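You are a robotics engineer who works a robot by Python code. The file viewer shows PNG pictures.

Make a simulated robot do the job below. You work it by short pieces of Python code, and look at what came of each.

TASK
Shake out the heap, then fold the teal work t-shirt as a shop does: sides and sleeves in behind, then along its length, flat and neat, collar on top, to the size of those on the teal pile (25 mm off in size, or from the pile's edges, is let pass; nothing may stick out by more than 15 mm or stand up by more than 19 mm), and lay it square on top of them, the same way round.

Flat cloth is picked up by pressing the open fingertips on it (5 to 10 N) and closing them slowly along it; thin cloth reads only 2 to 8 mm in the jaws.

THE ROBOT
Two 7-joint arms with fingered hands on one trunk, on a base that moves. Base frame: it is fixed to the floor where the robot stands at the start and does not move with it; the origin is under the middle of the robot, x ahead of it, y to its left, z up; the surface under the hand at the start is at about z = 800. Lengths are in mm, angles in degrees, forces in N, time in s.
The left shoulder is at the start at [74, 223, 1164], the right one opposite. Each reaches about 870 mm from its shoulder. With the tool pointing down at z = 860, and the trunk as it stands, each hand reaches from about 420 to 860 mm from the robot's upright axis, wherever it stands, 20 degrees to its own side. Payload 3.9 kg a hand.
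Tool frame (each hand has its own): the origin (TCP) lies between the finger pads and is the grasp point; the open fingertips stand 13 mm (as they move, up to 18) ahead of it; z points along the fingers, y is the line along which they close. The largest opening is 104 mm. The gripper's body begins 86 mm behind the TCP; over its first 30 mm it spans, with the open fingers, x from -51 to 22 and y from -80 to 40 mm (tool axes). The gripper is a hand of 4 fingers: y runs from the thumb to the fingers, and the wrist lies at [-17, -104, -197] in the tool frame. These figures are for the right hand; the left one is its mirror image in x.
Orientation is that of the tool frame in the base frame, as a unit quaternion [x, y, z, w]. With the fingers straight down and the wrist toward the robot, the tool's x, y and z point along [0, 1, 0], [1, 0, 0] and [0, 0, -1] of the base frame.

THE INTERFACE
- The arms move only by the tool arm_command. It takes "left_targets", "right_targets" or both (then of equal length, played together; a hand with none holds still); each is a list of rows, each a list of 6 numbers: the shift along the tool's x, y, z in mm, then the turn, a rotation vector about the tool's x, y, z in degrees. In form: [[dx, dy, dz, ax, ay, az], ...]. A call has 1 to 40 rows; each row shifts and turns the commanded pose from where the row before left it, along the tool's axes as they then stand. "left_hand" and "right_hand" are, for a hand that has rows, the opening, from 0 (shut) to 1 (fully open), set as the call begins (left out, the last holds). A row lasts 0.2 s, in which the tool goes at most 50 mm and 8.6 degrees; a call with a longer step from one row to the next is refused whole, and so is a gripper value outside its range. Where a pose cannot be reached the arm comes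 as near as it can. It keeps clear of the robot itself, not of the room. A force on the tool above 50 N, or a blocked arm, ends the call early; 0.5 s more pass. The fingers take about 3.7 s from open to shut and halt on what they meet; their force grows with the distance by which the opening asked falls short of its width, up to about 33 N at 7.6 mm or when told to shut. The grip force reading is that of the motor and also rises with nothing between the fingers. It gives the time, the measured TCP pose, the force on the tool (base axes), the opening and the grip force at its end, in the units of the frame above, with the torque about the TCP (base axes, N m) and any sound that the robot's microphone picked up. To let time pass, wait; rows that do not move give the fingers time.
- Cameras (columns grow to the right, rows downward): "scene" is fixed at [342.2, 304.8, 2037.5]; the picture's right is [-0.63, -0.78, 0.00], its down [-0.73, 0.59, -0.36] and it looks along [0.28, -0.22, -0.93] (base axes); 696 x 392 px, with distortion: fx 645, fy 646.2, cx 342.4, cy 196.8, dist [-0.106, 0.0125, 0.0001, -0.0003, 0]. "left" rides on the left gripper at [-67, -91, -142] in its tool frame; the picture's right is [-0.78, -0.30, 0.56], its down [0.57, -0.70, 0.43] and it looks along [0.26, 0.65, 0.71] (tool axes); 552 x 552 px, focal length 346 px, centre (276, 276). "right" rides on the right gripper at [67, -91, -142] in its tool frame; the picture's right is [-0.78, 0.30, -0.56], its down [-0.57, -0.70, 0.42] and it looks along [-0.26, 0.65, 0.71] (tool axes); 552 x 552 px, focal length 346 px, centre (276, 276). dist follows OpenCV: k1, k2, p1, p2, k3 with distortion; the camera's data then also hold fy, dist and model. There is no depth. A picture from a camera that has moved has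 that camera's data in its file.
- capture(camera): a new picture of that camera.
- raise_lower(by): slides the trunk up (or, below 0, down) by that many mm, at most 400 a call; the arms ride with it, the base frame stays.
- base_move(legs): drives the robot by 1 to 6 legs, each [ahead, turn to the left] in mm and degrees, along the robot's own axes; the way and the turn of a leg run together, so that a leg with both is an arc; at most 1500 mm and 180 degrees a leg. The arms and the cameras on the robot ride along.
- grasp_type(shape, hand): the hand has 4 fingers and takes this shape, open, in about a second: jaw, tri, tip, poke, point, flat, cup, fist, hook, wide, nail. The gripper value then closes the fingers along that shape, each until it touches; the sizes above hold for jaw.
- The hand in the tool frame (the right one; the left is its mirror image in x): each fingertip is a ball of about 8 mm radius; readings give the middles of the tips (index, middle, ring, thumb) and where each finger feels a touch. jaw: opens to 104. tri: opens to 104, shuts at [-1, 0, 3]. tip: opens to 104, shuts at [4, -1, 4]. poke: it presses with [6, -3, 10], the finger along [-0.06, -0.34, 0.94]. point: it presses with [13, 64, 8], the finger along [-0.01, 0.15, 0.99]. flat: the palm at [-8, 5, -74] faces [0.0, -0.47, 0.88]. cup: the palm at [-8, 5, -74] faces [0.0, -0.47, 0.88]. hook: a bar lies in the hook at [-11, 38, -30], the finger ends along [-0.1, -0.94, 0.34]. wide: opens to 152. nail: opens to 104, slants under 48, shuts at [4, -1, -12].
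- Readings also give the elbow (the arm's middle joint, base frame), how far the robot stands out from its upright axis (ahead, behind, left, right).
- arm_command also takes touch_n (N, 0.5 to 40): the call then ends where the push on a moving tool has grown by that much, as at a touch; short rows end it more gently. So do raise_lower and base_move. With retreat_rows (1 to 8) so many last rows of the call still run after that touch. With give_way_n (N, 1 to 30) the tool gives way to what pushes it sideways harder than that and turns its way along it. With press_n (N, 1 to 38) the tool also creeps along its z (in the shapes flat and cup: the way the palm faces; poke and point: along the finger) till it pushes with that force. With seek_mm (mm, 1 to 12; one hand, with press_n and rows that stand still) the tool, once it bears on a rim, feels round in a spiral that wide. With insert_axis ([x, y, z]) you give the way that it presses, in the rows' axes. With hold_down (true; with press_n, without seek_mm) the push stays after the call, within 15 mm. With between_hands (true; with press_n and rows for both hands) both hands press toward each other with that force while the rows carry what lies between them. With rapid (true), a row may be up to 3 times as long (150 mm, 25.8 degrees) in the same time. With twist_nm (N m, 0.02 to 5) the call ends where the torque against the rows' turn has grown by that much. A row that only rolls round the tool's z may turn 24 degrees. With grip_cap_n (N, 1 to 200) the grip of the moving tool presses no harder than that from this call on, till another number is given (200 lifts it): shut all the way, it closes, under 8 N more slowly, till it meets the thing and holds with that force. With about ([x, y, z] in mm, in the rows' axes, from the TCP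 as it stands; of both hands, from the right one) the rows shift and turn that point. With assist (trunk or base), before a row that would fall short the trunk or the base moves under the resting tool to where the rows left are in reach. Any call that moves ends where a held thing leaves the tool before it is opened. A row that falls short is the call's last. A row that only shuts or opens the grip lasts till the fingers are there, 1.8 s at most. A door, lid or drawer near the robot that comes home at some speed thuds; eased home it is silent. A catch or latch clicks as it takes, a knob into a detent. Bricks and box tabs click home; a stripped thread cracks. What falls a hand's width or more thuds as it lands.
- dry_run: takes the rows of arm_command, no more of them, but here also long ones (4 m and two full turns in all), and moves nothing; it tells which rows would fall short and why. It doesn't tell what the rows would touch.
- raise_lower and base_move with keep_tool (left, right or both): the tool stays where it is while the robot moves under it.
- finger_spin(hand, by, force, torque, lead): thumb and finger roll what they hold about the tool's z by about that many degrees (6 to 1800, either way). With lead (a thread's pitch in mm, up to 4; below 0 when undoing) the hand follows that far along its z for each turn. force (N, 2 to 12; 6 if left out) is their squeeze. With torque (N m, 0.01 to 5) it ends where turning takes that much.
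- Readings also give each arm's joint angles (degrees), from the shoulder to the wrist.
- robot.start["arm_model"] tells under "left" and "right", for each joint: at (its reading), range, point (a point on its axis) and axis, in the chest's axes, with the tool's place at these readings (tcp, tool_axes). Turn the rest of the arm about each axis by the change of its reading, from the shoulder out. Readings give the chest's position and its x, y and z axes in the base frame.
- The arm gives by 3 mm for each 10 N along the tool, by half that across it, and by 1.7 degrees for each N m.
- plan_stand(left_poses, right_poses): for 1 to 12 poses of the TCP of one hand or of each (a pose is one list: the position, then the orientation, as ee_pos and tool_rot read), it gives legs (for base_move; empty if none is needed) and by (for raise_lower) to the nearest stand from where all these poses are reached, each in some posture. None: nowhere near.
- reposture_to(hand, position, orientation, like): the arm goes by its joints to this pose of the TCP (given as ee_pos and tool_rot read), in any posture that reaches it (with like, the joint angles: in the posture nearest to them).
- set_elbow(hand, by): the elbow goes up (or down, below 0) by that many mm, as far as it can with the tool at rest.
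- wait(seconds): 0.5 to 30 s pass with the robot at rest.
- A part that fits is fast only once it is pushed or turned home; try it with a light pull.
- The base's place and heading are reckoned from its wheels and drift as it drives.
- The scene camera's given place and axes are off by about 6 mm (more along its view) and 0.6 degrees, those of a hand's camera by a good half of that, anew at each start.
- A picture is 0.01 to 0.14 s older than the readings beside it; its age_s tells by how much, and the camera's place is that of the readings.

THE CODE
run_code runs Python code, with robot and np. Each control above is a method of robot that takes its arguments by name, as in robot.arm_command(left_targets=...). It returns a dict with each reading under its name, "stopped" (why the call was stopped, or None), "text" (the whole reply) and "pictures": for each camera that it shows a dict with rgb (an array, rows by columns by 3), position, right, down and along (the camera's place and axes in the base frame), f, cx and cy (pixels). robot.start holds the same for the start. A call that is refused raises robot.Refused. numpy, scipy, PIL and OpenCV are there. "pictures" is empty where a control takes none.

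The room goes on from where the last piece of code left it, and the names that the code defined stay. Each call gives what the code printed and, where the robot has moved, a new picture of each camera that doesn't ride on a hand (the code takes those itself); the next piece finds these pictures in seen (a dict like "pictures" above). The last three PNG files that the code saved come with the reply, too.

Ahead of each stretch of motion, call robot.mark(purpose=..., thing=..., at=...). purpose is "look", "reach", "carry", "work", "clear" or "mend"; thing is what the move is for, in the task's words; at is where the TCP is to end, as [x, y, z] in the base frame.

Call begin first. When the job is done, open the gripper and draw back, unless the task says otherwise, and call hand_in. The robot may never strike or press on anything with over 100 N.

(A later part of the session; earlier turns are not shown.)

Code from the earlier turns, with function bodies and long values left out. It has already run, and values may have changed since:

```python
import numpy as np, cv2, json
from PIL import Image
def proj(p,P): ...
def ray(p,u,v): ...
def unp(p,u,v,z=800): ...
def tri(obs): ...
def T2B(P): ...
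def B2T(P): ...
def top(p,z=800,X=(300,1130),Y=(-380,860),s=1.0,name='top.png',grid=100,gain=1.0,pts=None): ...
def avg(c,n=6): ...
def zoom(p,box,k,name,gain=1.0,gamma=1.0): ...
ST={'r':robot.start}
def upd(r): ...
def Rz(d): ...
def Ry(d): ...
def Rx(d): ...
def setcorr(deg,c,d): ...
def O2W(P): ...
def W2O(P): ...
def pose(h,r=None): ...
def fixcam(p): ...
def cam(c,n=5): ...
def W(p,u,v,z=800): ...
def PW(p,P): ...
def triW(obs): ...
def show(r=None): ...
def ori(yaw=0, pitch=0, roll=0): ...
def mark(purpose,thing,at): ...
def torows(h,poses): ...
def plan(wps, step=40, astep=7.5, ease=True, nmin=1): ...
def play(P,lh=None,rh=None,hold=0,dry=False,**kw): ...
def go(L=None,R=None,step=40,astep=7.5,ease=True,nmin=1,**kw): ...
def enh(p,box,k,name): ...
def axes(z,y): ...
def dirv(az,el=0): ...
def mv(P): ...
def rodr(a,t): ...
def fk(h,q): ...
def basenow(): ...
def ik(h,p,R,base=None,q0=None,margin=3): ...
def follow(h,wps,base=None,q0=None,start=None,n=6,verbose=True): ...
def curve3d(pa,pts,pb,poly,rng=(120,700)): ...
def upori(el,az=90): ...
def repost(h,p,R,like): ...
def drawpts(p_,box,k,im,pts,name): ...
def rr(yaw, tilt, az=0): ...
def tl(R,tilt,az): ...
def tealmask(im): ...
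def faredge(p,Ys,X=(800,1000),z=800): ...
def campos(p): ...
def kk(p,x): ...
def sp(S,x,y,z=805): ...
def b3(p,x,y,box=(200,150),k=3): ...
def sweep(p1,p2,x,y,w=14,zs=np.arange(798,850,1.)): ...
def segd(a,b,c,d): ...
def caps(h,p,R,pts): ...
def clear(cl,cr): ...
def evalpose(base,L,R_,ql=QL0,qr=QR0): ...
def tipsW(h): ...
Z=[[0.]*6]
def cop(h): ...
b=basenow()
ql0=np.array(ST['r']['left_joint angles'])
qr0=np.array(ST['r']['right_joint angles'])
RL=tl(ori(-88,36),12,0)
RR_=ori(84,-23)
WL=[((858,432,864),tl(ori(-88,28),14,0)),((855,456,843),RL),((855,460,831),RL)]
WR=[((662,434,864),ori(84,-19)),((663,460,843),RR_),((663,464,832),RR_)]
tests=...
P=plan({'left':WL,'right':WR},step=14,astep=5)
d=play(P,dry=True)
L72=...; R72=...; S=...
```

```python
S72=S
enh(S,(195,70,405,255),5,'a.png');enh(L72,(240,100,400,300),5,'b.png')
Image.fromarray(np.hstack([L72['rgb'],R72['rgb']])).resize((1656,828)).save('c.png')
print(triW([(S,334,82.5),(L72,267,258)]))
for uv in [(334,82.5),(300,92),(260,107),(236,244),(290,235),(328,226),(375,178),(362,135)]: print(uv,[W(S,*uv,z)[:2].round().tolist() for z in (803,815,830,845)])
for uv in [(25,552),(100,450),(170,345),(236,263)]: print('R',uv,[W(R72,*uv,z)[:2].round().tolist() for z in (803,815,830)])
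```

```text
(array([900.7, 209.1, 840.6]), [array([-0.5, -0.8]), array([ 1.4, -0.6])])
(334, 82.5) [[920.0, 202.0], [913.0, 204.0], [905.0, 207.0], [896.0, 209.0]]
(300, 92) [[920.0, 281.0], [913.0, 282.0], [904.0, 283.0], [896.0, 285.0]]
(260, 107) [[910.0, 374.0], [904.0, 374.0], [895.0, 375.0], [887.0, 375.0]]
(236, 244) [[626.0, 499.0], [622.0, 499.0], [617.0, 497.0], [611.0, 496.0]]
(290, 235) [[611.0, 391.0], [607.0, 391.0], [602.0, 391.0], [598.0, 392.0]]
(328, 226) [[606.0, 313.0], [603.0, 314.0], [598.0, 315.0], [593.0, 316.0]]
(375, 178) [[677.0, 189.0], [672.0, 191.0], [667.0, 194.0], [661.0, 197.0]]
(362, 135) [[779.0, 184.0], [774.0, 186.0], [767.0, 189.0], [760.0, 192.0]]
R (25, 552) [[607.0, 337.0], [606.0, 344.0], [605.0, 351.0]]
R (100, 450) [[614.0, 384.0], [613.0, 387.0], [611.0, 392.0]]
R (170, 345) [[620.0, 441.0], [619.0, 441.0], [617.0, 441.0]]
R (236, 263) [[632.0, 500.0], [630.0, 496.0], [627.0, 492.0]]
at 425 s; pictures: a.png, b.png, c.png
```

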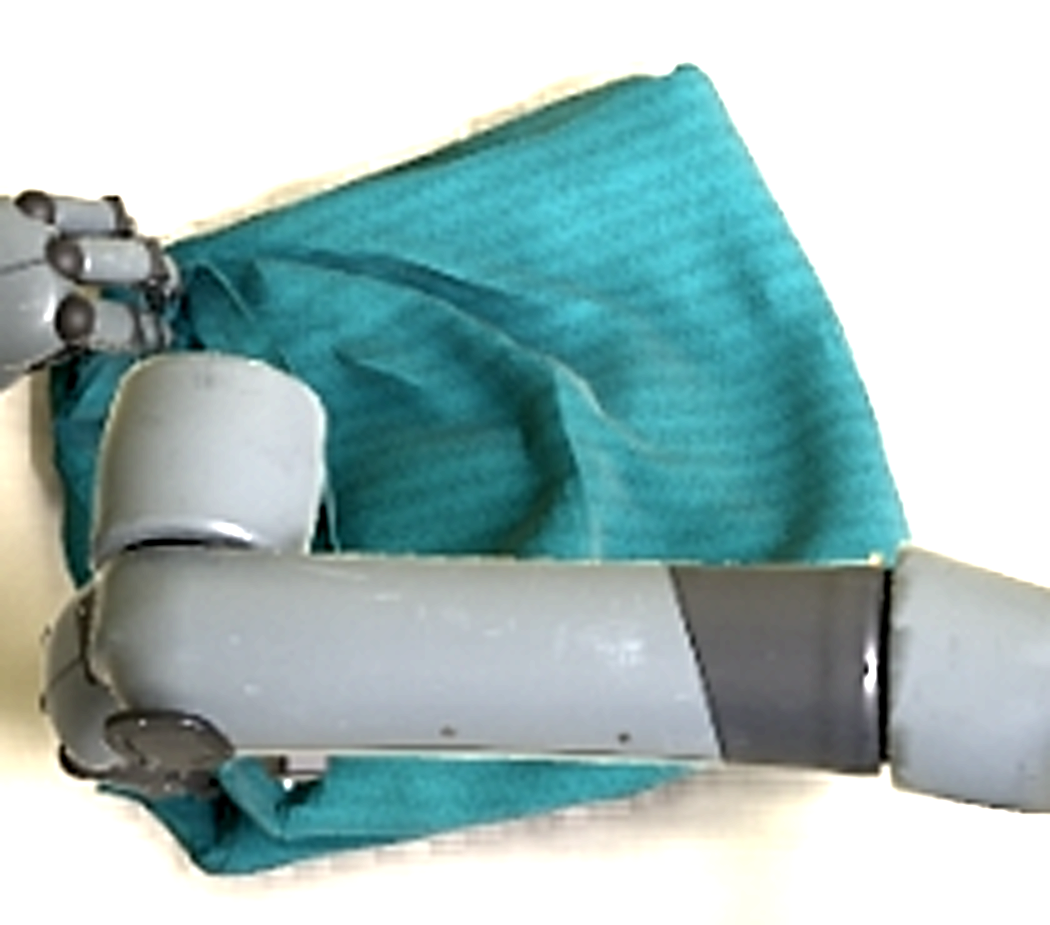

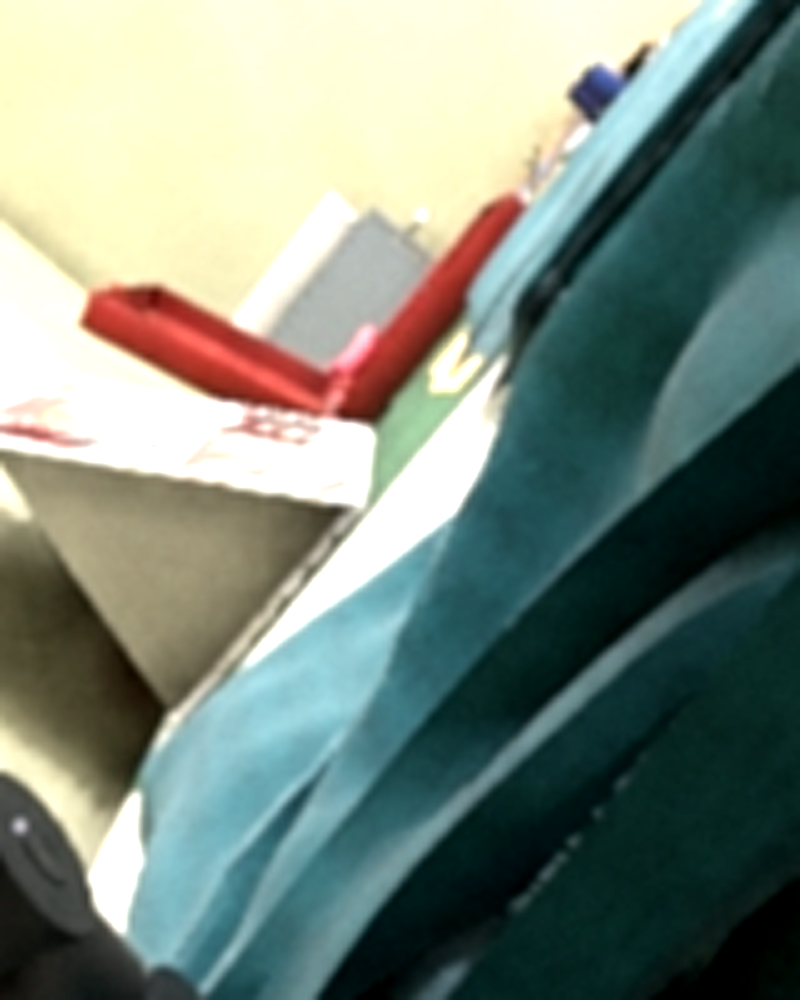

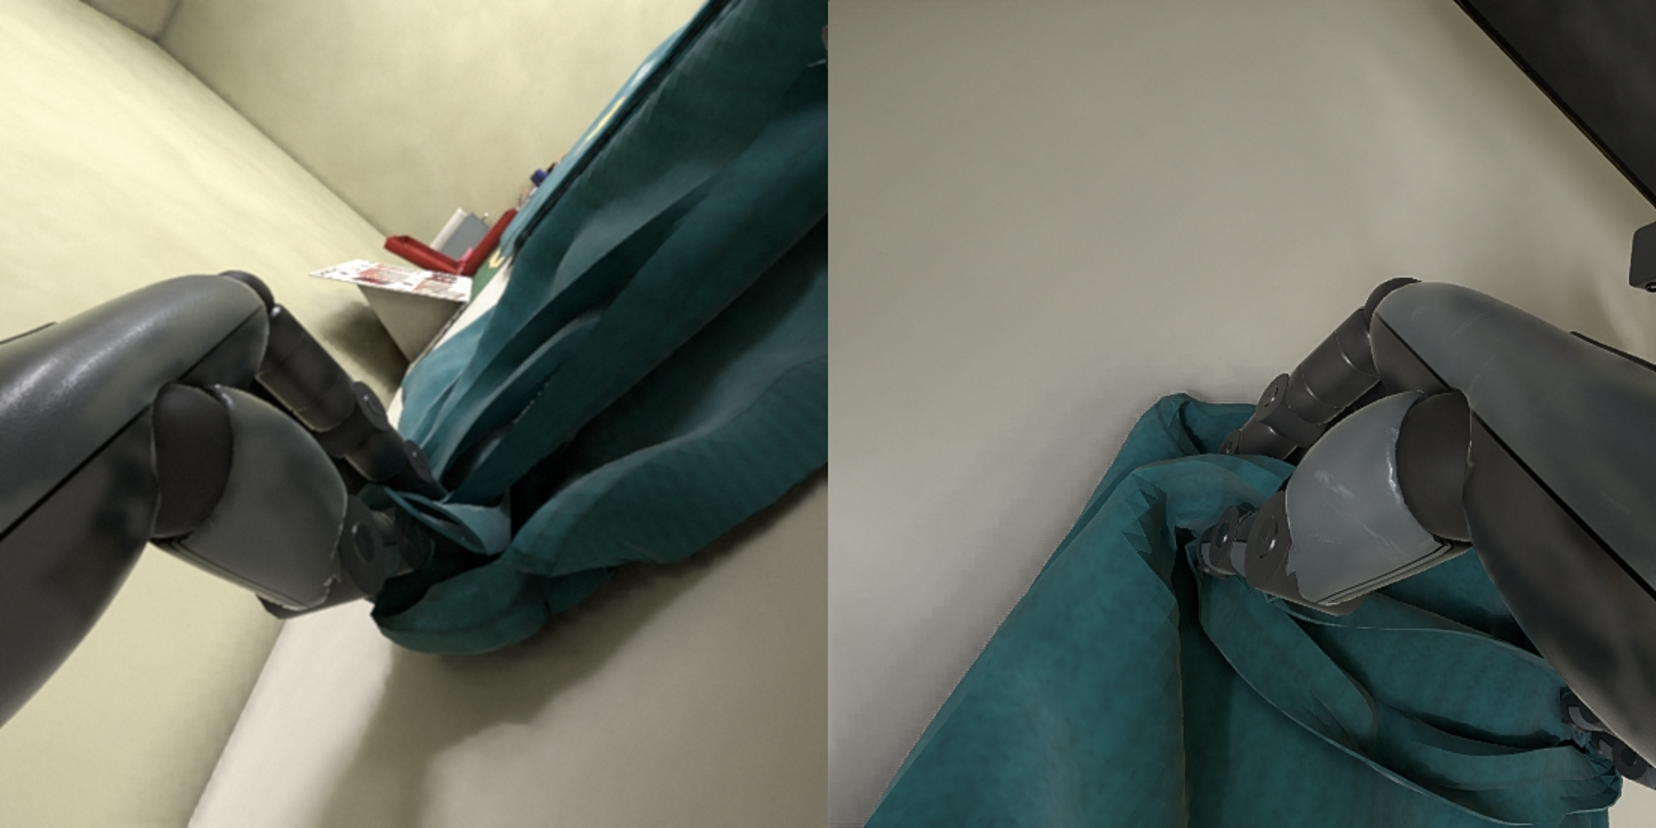

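```python
def rayY(p,u,v,Y):
    c=campos(p);q=W(p,u,v,c[2]-10);d=(q-c)
    d=B2T(p['along']+(u-p['cx'])/p['f']*np.array(p['right'])+(v-p['cy'])/p['f']*np.array(p['down']))
    return c+d*(Y-c[1])/d[1]
print(campos(L72).round())
for uv in [(290,233),(329,205),(338,187),(345,165),(365,140),(400,101),(440,50),(470,10)]:
    print(uv,[rayY(L72,*uv,Y).round().tolist() for Y in (400,330,300,210)])
print('pile top edge',[rayY(L72,*uv,-15).round().tolist() for uv in [(342,160),(365,128),(395,102)]])
```

```text
[771. 615. 877.]
(290, 233) [[818.0, 400.0, 857.0], [833.0, 330.0, 851.0], [840.0, 300.0, 848.0], [860.0, 210.0, 840.0]]
(329, 205) [[789.0, 400.0, 850.0], [795.0, 330.0, 842.0], [798.0, 300.0, 838.0], [806.0, 210.0, 827.0]]
(338, 187) [[778.0, 400.0, 853.0], [780.0, 330.0, 846.0], [781.0, 300.0, 842.0], [784.0, 210.0, 832.0]]
(345, 165) [[766.0, 400.0, 859.0], [765.0, 330.0, 853.0], [764.0, 300.0, 850.0], [762.0, 210.0, 842.0]]
(365, 140) [[749.0, 400.0, 859.0], [742.0, 330.0, 853.0], [739.0, 300.0, 851.0], [730.0, 210.0, 843.0]]
(400, 101) [[723.0, 400.0, 858.0], [708.0, 330.0, 852.0], [701.0, 300.0, 850.0], [681.0, 210.0, 842.0]]
(440, 50) [[694.0, 400.0, 860.0], [669.0, 330.0, 854.0], [659.0, 300.0, 852.0], [626.0, 210.0, 844.0]]
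(470, 10) [[674.0, 400.0, 861.0], [642.0, 330.0, 856.0], [629.0, 300.0, 854.0], [588.0, 210.0, 847.0]]
pile top edge [[754.0, -15.0, 833.0], [694.0, -15.0, 837.0], [637.0, -15.0, 827.0]]
at 425 s; pictures: none, as the robot has not moved
```

```python
b=basenow();ql0=np.array(ST['r']['left_joint angles']);qr0=np.array(ST['r']['right_joint angles'])
def ev(hd,A,B,zc=1162,bb=None,ql=None,qr=None):
    bb=bb or b
    ql,e1,qr,e2,c=evalpose((bb[0],bb[1],hd,zc),(np.array(A[0],float),A[1]),(np.array(B[0],float),B[1]),ql0 if ql is None else ql,qr0 if qr is None else qr)
    print('  hd',hd,A[0],round(e1),round(e2),round(c),ql.round().astype(int),qr.round().astype(int));return ql,qr
RLs=tl(ori(-80,8),16,5);RRs=ori(84,-3)
for hd in (-12.7,0,5,10):
    for y in (460,530,600,660):
        ev(hd,((855,y,818),RLs),((663,y+3,820),RRs))
for hd in (5,-10,-21,-30):
    ev(hd,((857,370,1090),tl(ori(-72,15),15,15)),((662,370,1090),ori(70,5)))
    ev(hd,((860,95,820),tl(ori(-66,0),12,24)),((664,95,820),ori(64,4)))
```

```text
hd -12.7 (855, 460, 818) 0 0 37 [ 29  45 -22  84  81 -57 -61] [ 66  11 -72  81  77 -56 -21]
  hd -12.7 (855, 530, 818) 0 0 37 [ 25  49 -16  82  88 -61 -70] [ 70  -2 -72  67  77 -55 -20]
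  hd -12.7 (855, 600, 818) 0 0 37 [ 24  53 -10  75  93 -66 -79] [ 77 -19 -70  44  81 -53 -26]
  hd -12.7 (855, 660, 818) 0 29 37 [ 25  54  -7  66  97 -71 -87] [ 89 -20 -87  45  98 -37 -19]
  hd 0 (855, 460, 818) 0 0 37 [ 45  30 -32  69  79 -59 -67] [ 60  30 -70  96  73 -54 -11]
  hd 0 (855, 530, 818) 0 0 37 [ 43  34 -27  67  84 -64 -75] [ 65  18 -72  85  71 -53  -9]
  hd 0 (855, 600, 818) 0 0 37 [ 44  38 -22  60  88 -69 -83] [ 69   5 -72  70  72 -52 -10]
  hd 0 (855, 660, 818) 0 0 37 [ 47  39 -19  50  91 -74 -92] [ 75 -10 -70  49  76 -51 -16]
  hd 5 (855, 460, 818) 0 0 37 [ 51  23 -34  60  80 -60 -71] [ 58  38 -69 102  71 -53  -8]
  hd 5 (855, 530, 818) 0 0 37 [ 50  27 -30  58  84 -64 -78] [ 62  26 -71  91  69 -53  -5]
  hd 5 (855, 600, 818) 0 0 37 [ 51  30 -25  51  88 -69 -87] [ 67  13 -72  77  70 -52  -5]
  hd 5 (855, 660, 818) 0 0 37 [ 57  31 -22  37  90 -74 -97] [ 72  -1 -71  60  72 -51  -9]
  hd 10 (855, 460, 818) 0 0 37 [ 58  15 -36  49  82 -60 -76] [ 55  45 -68 107  70 -51  -4]
  hd 10 (855, 530, 818) 0 0 37 [ 58  19 -32  47  85 -64 -83] [ 60  33 -71  97  67 -52  -1]
  hd 10 (855, 600, 818) 0 0 37 [ 61  21 -28  35  88 -69 -93] [ 65  21 -72  84  67 -52   0]
  hd 10 (855, 660, 818) 7 0 37 [  67   23  -26   21   91  -72 -104] [ 69   8 -72  69  69 -51  -3]
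  hd 5 (857, 370, 1090) 0 0 45 [ 70  27 -34  76  79 -66 -35] [ 63  63 -39 124  91 -68   8]
  hd 5 (860, 95, 820) 91 0 21 [ 84 -14 -94  24  89 -26 -10] [ 34  94 -57 115 119 -32 -50]
  hd -10 (857, 370, 1090) 0 0 45 [ 54  48 -24  94  79 -67 -28] [ 73  39 -47 110  88 -71   2]
  hd -10 (860, 95, 820) 11 0 21 [ 82  -6 -86  21  90 -33 -16] [ 44  68 -56 105 101 -46 -42]
  hd -21 (857, 370, 1090) 0 0 45 [ 39  64 -12 104  83 -65 -24] [ 79  24 -49  98  88 -71  -4]
  hd -21 (860, 95, 820) 0 0 21 [ 59  11 -44  50  41 -51  -8] [ 52  49 -58  94  97 -54 -44]
  hd -30 (857, 370, 1090) 0 0 45 [ 18  75   5 110  89 -62 -24] [ 85  11 -50  88  89 -71 -11]
  hd -30 (860, 95, 820) 0 0 21 [ 48  25 -39  67  38 -56  -3] [ 58  34 -60  83  96 -59 -48]
at 425 s; pictures: none, as the robot has not moved
```

```python
mark('mend','teal t-shirt (slide it clear of the pile to open the fold again)',(855,660,815))
RLs=tl(ori(-84,10),14,3);RRs=ori(84,-4)
P=plan({'left':[((855,461,816),RLs)],'right':[((663,464,817),RRs)]},step=8,astep=6)
d=play(P,dry=True)
if 'every row' in d['text']:
    r=play(P,touch_n=8)
    r=upd(robot.arm_command(left_targets=Z*3,right_targets=Z*3,press_n=6));show()
    pL,RL=pose('left');pR,RR_=pose('right')
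    P=plan({'left':[(pL+[0,80,0],None)],'right':[(pR+[0,80,0],None)]},step=16)
    r=play(P,press_n=6);show();print(r['left_fingertips'],r['right_fingertips'])
    S=cam('scene');top(S,820,(450,1030),(100,800),1.5,'a.png',gain=1.5)
```

```text
every row is in reach
left fingertips at the last pose, as now bent (base frame): [[978.0, 132.0, 811.0], [994.0, 122.0, 813.0], [1011.0, 125.0, 822.0], [992.0, 140.0, 813.0]]
right fingertips at the last pose, as now bent (base frame): [[802.0, 213.0, 811.0], [818.0, 204.0, 811.0], [831.0, 191.0, 817.0], [801.0, 194.0, 813.0]]
t 427.6 stopped None
left [854.7 460.  820.3] z [ 0.26 -0.17 -0.95] y [ 0.06 -0.98  0.19] F [-0.3 -1.7  5.9] w 0.0 gf 33.1 q [31, 44, -20, 80, 87, -62, -69]
right [662.2 463.8 817.8] z [-0.   -0.07 -1.  ] y [ 0.11  0.99 -0.07] F [ 0.8 -0.7  5.2] w 0.0 gf 32.5 q [67, 11, -73, 81, 77, -56, -19]
base [153.5 358. ] -12.7 chest z 1162.9
t 429.4 stopped None
left [856.3 537.7 818.6] z [ 0.26 -0.17 -0.95] y [ 0.06 -0.98  0.19] F [-0.9 -2.5  9.6] w 0.0 gf 33.0 q [29, 48, -14, 74, 93, -67, -78]
right [661.4 543.2 817.7] z [-0.   -0.08 -1.  ] y [ 0.11  0.99 -0.08] F [ 0.4 -2.2  7.3] w 0.0 gf 33.0 q [71, -4, -73, 64, 76, -55, -20]
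base [153.5 358. ] -12.7 chest z 1162.7
[[-6.7, 1.6, 3.3], [10.1, 7.7, 6.2], [28.4, 1.1, 0.9], [7.1, -7.6, 1.7]] [[6.8, 7.6, 5.7], [-10.9, 5.8, 5.5], [-28.9, 0.3, 0.0], [-1.3, -10.1, 3.5]]
at 431 s; pictures: scene, a.png
```

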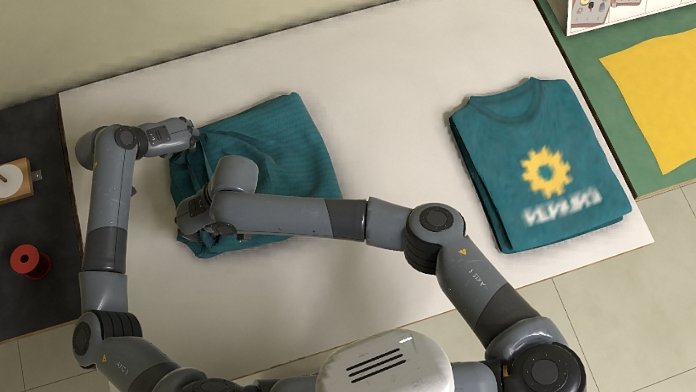

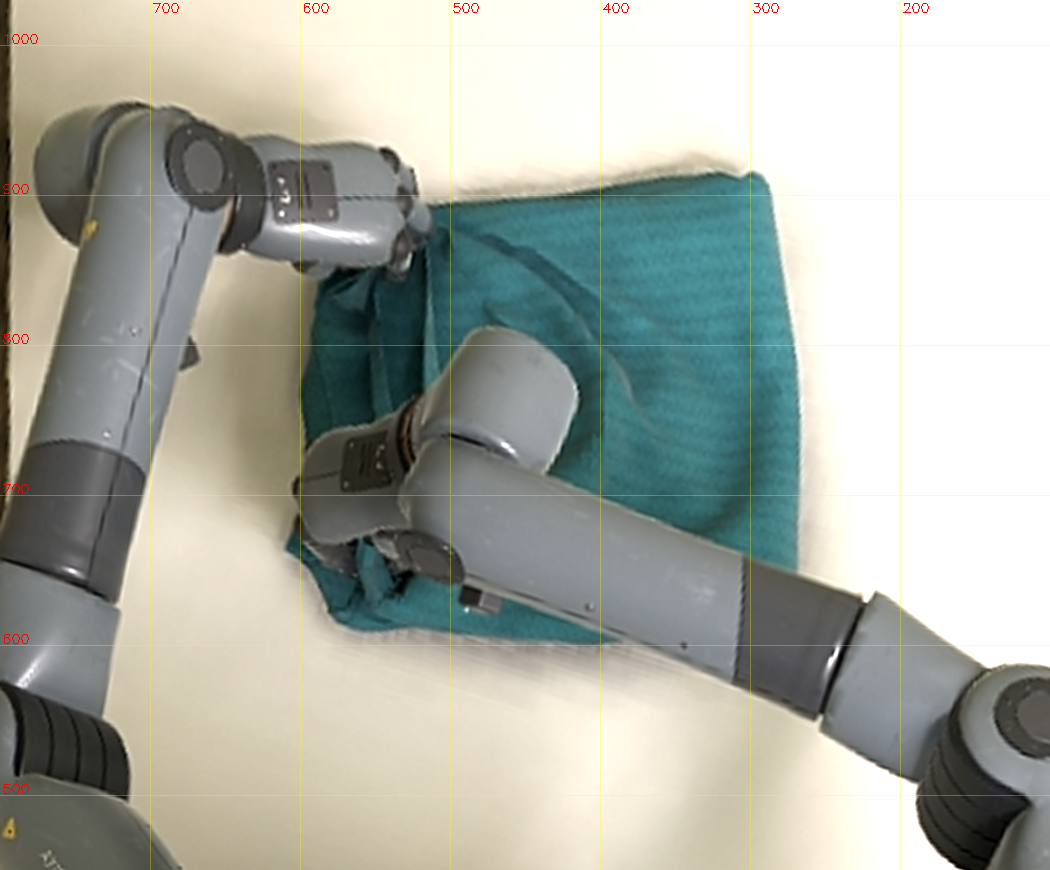

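```python
r=upd(robot.base_move(legs=[[0,10]],keep_tool='both'));r=upd(robot.wait(seconds=0.5));show()
pL,RL=pose('left');pR,RR_=pose('right')
P=plan({'left':[(np.array([855,655,pL[2]]),tl(ori(-82,5),15,5))],'right':[(np.array([662,658,pR[2]]),None)]},step=18)
d=play(P,dry=True)
if 'every row' in d['text']:
    r=play(P,press_n=5);show();print(r['left_fingertips'],r['right_fingertips'])
    S=cam('scene');top(S,820,(450,1030),(150,850),1.5,'a.png',gain=1.5)
    L73=cam('left');R73=cam('right')
    Image.fromarray(np.hstack([L73['rgb'],R73['rgb']])).resize((1656,828)).save('c.png')
```

```text
t 435.2 stopped None
left [859.5 536.7 819.4] z [ 0.27 -0.17 -0.95] y [ 0.06 -0.98  0.19] F [-2.1  0.1  4.2] w 0.0 gf 33.3 q [43, 36, -22, 62, 88, -69, -82]
right [663.2 541.6 818.4] z [-0.   -0.06 -1.  ] y [ 0.12  0.99 -0.06] F [-0.5  0.1  3.8] w 0.0 gf 32.8 q [66, 11, -72, 80, 70, -55, -10]
base [154.7 360.8] -2.7 chest z 1162.5
every row is in reach
left fingertips at the last pose, as now bent (base frame): [[1047.0, 313.0, 812.0], [1063.0, 302.0, 813.0], [1080.0, 306.0, 823.0], [1061.0, 319.0, 815.0]]
right fingertips at the last pose, as now bent (base frame): [[871.0, 395.0, 811.0], [886.0, 386.0, 810.0], [900.0, 372.0, 817.0], [870.0, 376.0, 814.0]]
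t 437.3 stopped None
left [856.5 651.2 818.4] z [ 0.27 -0.07 -0.96] y [ 0.11 -0.99  0.1 ] F [-0.3 -1.5  8. ] w 0.0 gf 32.9 q [44, 42, -19, 54, 89, -74, -89]
right [661.9 657.2 817.7] z [ 0.   -0.06 -1.  ] y [ 0.11  0.99 -0.06] F [-0.3 -2.2  6.8] w 0.0 gf 32.5 q [76, -16, -69, 42, 76, -52, -19]
base [154.7 360.8] -2.7 chest z 1162.8
[[-6.7, 1.6, 3.3], [10.1, 7.7, 6.2], [28.4, 1.1, 0.9], [7.1, -7.6, 1.7]] [[6.8, 7.6, 5.7], [-10.9, 5.8, 5.5], [-28.9, 0.3, 0.0], [-1.3, -10.1, 3.5]]
at 441 s; pictures: scene, a.png, c.png
```

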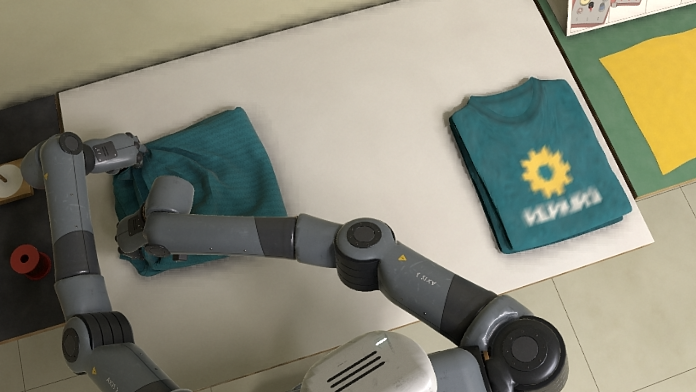

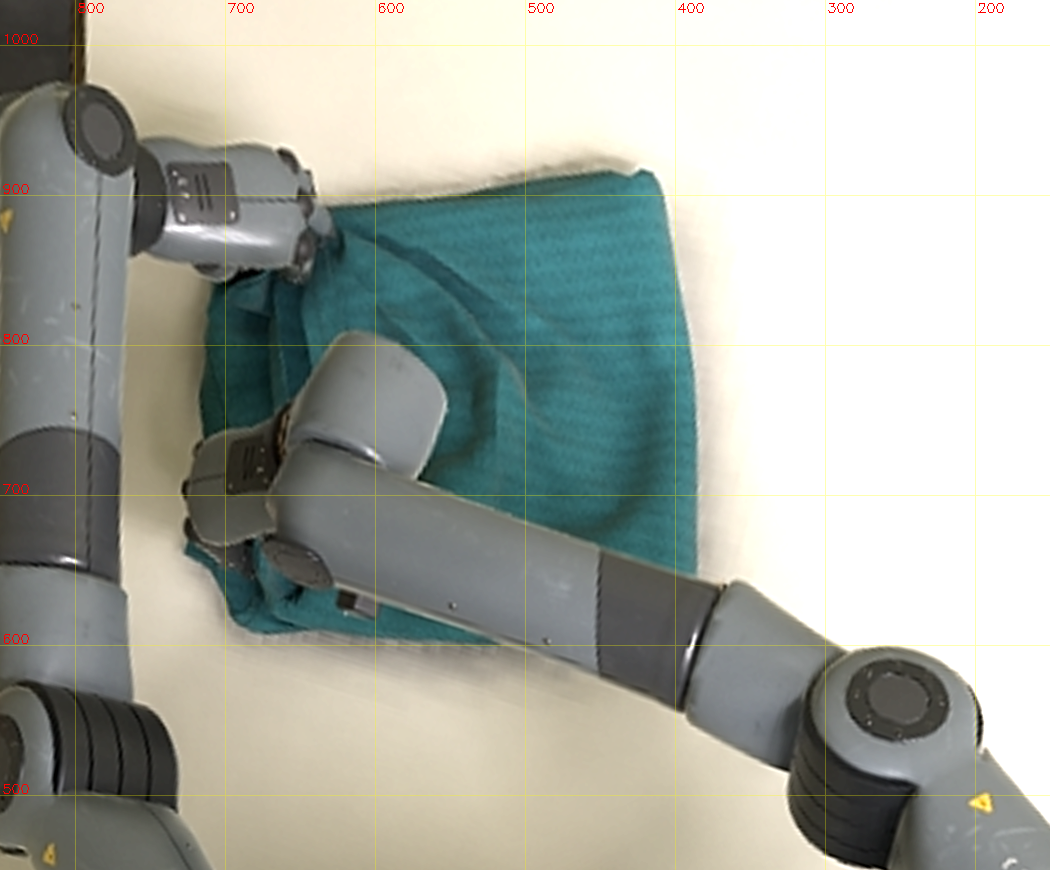

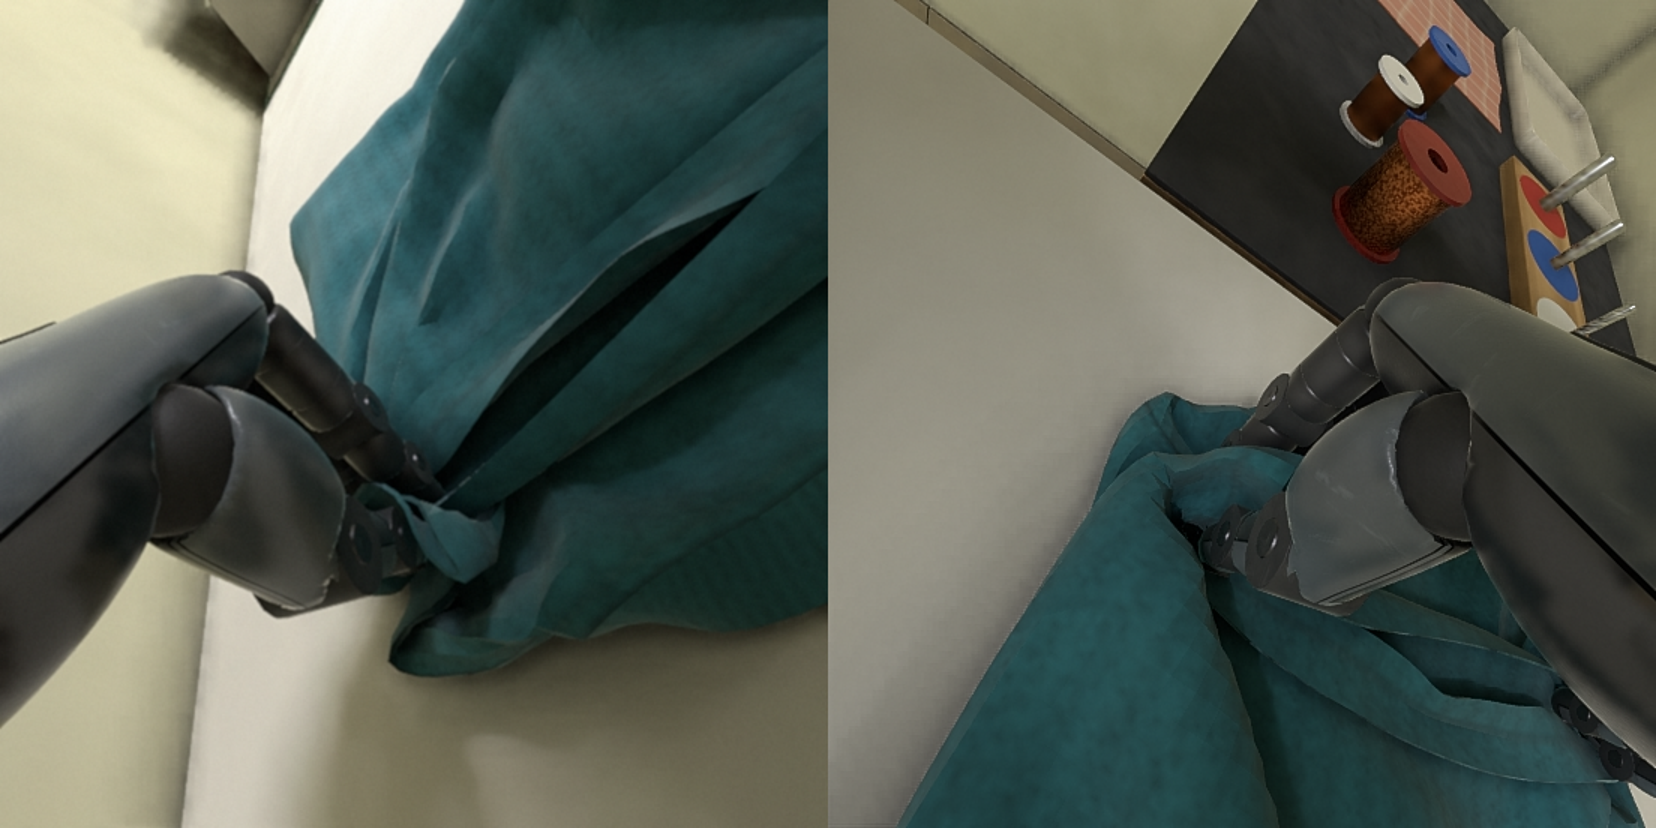

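```python
mark('mend','teal t-shirt (open the length fold)',(860,95,822))
WL=[((857,615,868),tl(ori(-82,10),15,5)),((859,500,982),tl(ori(-78,12),15,8)),((860,385,1080),tl(ori(-72,12),15,15))]
WR=[((661,618,868),ori(82,-3)),((660,500,982),ori(78,0)),((659,385,1080),ori(70,6))]
P=plan({'left':WL,'right':WR},step=26)
d=play(P,dry=True)
if 'every row' in d['text']:
    r=play(P);show();print(r['left_fingertips'],r['right_fingertips'])
    r=upd(robot.base_move(legs=[[0,-19]],keep_tool='both'));r=upd(robot.wait(seconds=0.5));show()
    L74=cam('left');R74=cam('right')
    Image.fromarray(np.hstack([L74['rgb'],R74['rgb']])).resize((1656,828)).save('c.png')
```

```text
every row is in reach
left fingertips at the last pose, as now bent (base frame): [[958.0, 60.0, 1069.0], [976.0, 51.0, 1071.0], [993.0, 58.0, 1080.0], [972.0, 68.0, 1071.0]]
right fingertips at the last pose, as now bent (base frame): [[776.0, 142.0, 1073.0], [789.0, 130.0, 1072.0], [798.0, 113.0, 1077.0], [770.0, 124.0, 1073.0]]
t 445.5 stopped None
left [ 862.3  386.3 1073.1] z [ 0.3  -0.13 -0.94] y [ 0.25 -0.95  0.21] F [-0.3 -0.1 -0.3] w 0.0 gf 32.9 q [61, 35, -26, 85, 74, -72, -33]
right [ 661.2  386.3 1077.3] z [ 0.03  0.09 -1.  ] y [0.34 0.93 0.1 ] F [ 0.4 -0.3  0.3] w 0.0 gf 32.8 q [77, 54, -55, 118, 92, -59, 7]
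base [154.7 360.8] -2.7 chest z 1160.6
[[-6.7, 1.6, 3.3], [10.1, 7.7, 6.2], [28.4, 1.1, 0.9], [7.1, -7.6, 1.7]] [[6.8, 7.6, 5.7], [-11.6, 7.2, 6.2], [-28.9, 0.3, 0.0], [-2.3, -10.1, 2.8]]
t 450.2 stopped None
left [ 862.3  393.8 1072.9] z [ 0.3  -0.12 -0.95] y [ 0.26 -0.94  0.21] F [-0.7  0.2 -0.7] w 0.0 gf 33.1 q [35, 58, -6, 103, 78, -74, -27]
right [ 660.6  391.7 1077.3] z [ 0.03  0.09 -1.  ] y [0.34 0.94 0.1 ] F [ 0.2 -0.1  0.1] w 0.0 gf 33.2 q [87, 26, -60, 98, 94, -60, -3]
base [155.8 358.3] -21.5 chest z 1164.8
at 450 s; pictures: scene, c.png
```

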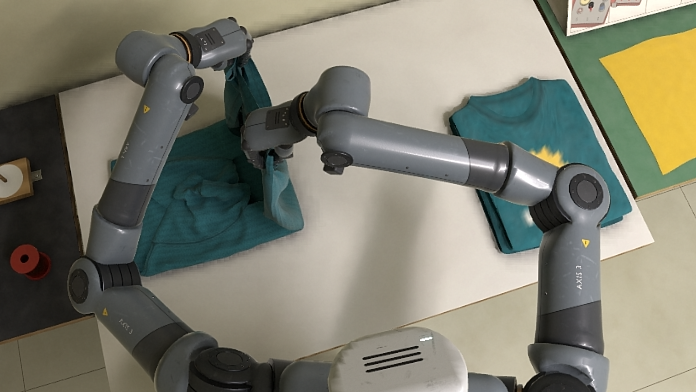

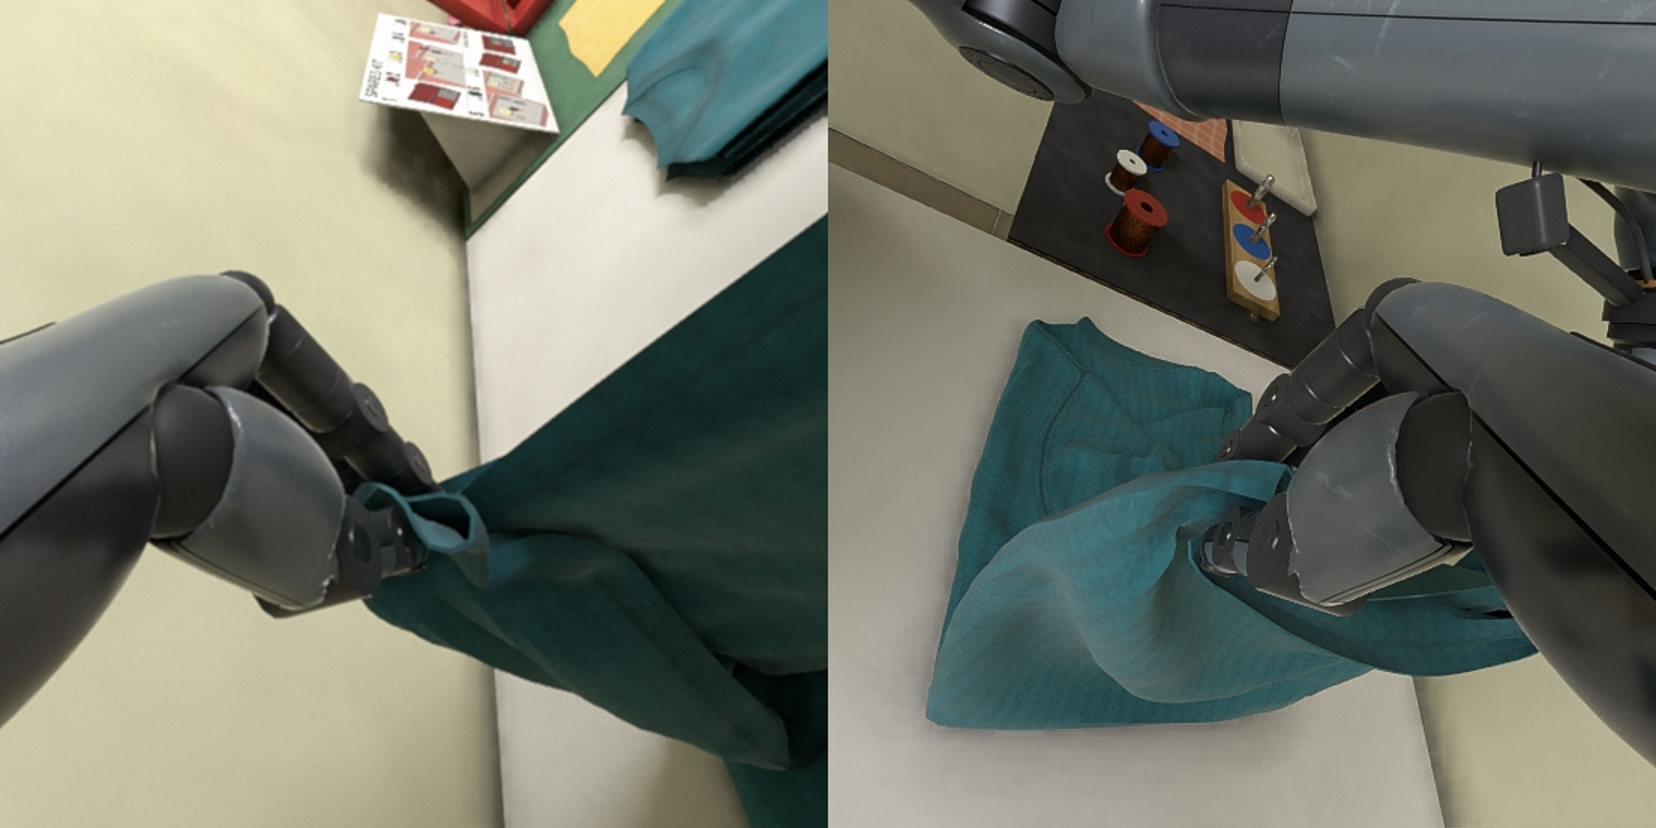

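```python
WL=[((860,255,972),tl(ori(-70,10),14,18)),((860,135,862),tl(ori(-68,4),13,22)),((859,98,830),tl(ori(-67,2),13,23)),((859,94,819),tl(ori(-67,2),13,23))]
WR=[((661,255,972),ori(67,8)),((663,135,862),ori(65,10)),((665,96,830),ori(64,12)),((665,92,821),ori(64,12))]
P=plan({'left':WL,'right':WR},step=26)
d=play(P,dry=True)
if 'every row' in d['text']:
    r=play(P,hold=1);show();print(r['left_fingertips'],r['right_fingertips'])
    S=cam('scene');top(S,808,(450,1030),(-50,800),1.5,'a.png',gain=1.5)
    L75=cam('left');R75=cam('right')
    Image.fromarray(np.hstack([L75['rgb'],R75['rgb']])).resize((1656,828)).save('c.png')
```

```text
every row is in reach
left fingertips at the last pose, as now bent (base frame): [[850.0, -213.0, 815.0], [869.0, -220.0, 815.0], [885.0, -212.0, 825.0], [863.0, -204.0, 818.0]]
right fingertips at the last pose, as now bent (base frame): [[676.0, -134.0, 817.0], [688.0, -147.0, 816.0], [695.0, -166.0, 821.0], [670.0, -152.0, 816.0]]
t 454.1 stopped None
left [858.2  94.1 819.7] z [ 0.22  0.06 -0.97] y [ 0.38 -0.92  0.03] F [-0.2  0.3  0.2] w 0.0 gf 33.0 q [57, 13, -45, 54, 40, -49, -8]
right [664.2  91.9 820.9] z [ 0.09  0.19 -0.98] y [0.43 0.88 0.2 ] F [-0.1 -0.1  0.9] w 0.0 gf 32.4 q [49, 50, -56, 92, 106, -51, -54]
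base [155.8 358.3] -21.6 chest z 1164.6
[[-6.2, -0.5, 2.6], [10.1, 7.7, 6.2], [28.4, 1.1, 0.9], [7.1, -7.6, 1.7]] [[6.8, 7.6, 5.7], [-11.6, 7.2, 6.2], [-28.9, 0.3, 0.0], [-2.3, -10.1, 2.8]]
at 454 s; pictures: scene, a.png, c.png
```

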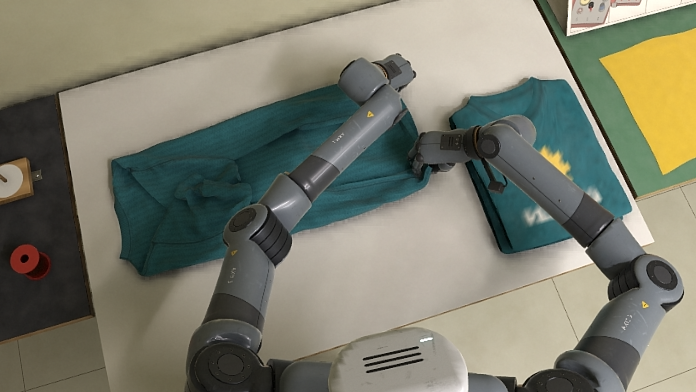

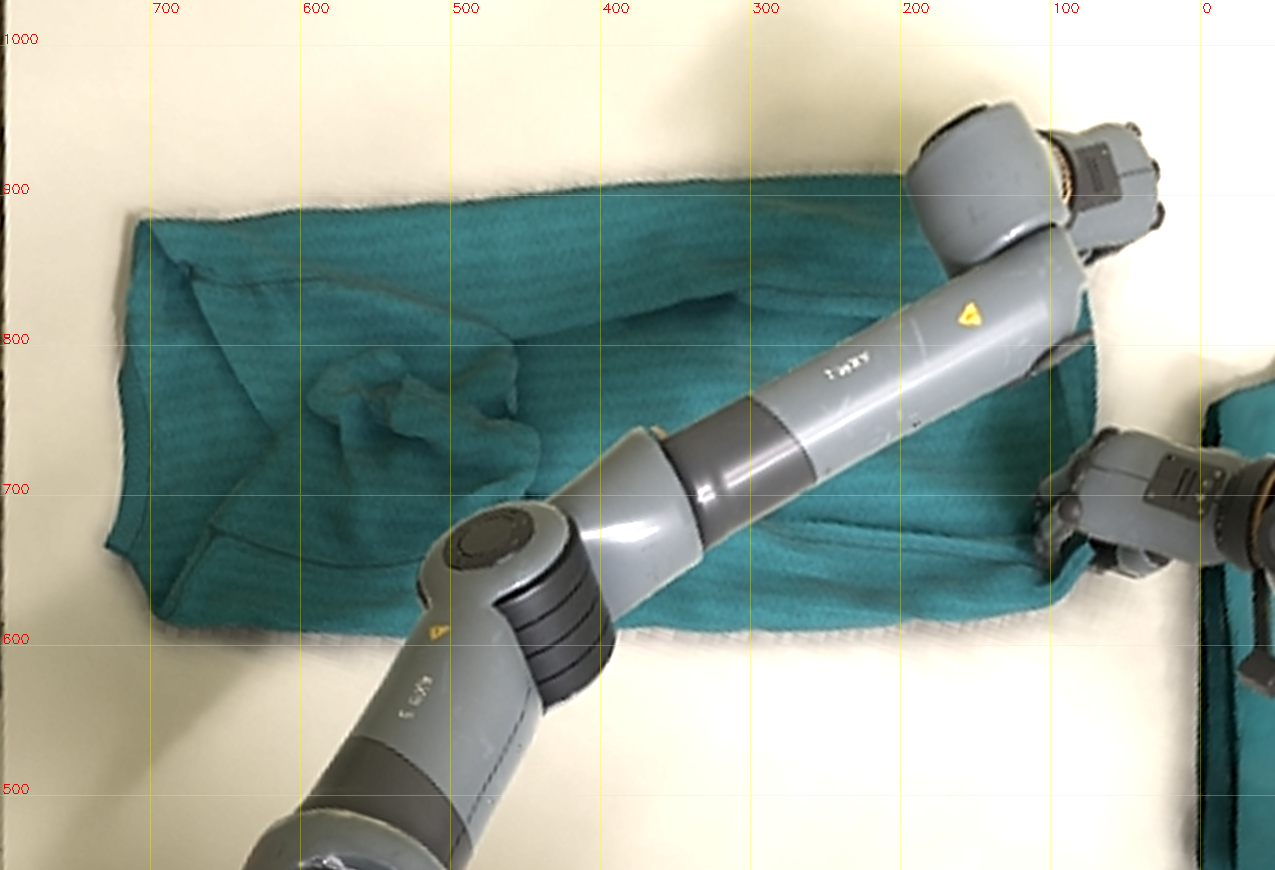

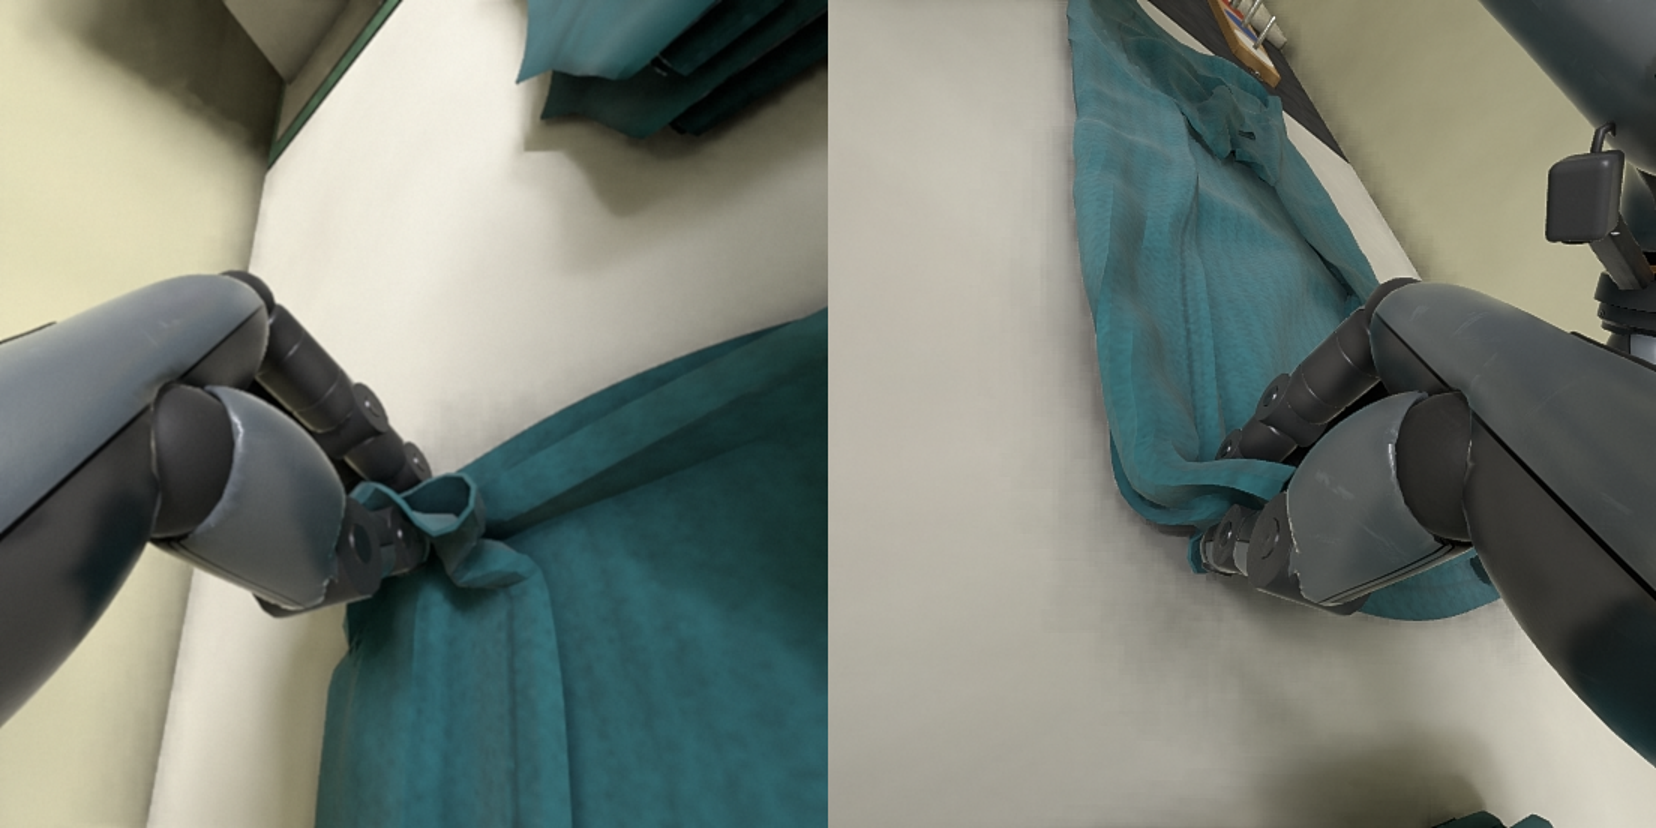

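```python
enh(R75,(160,260,480,460),4,'a.png');enh(L75,(200,180,552,440),3.5,'b.png');enh(S,(100,130,290,290),6,'c.png')
```

```text
at 454 s; pictures: a.png, b.png, c.png
```

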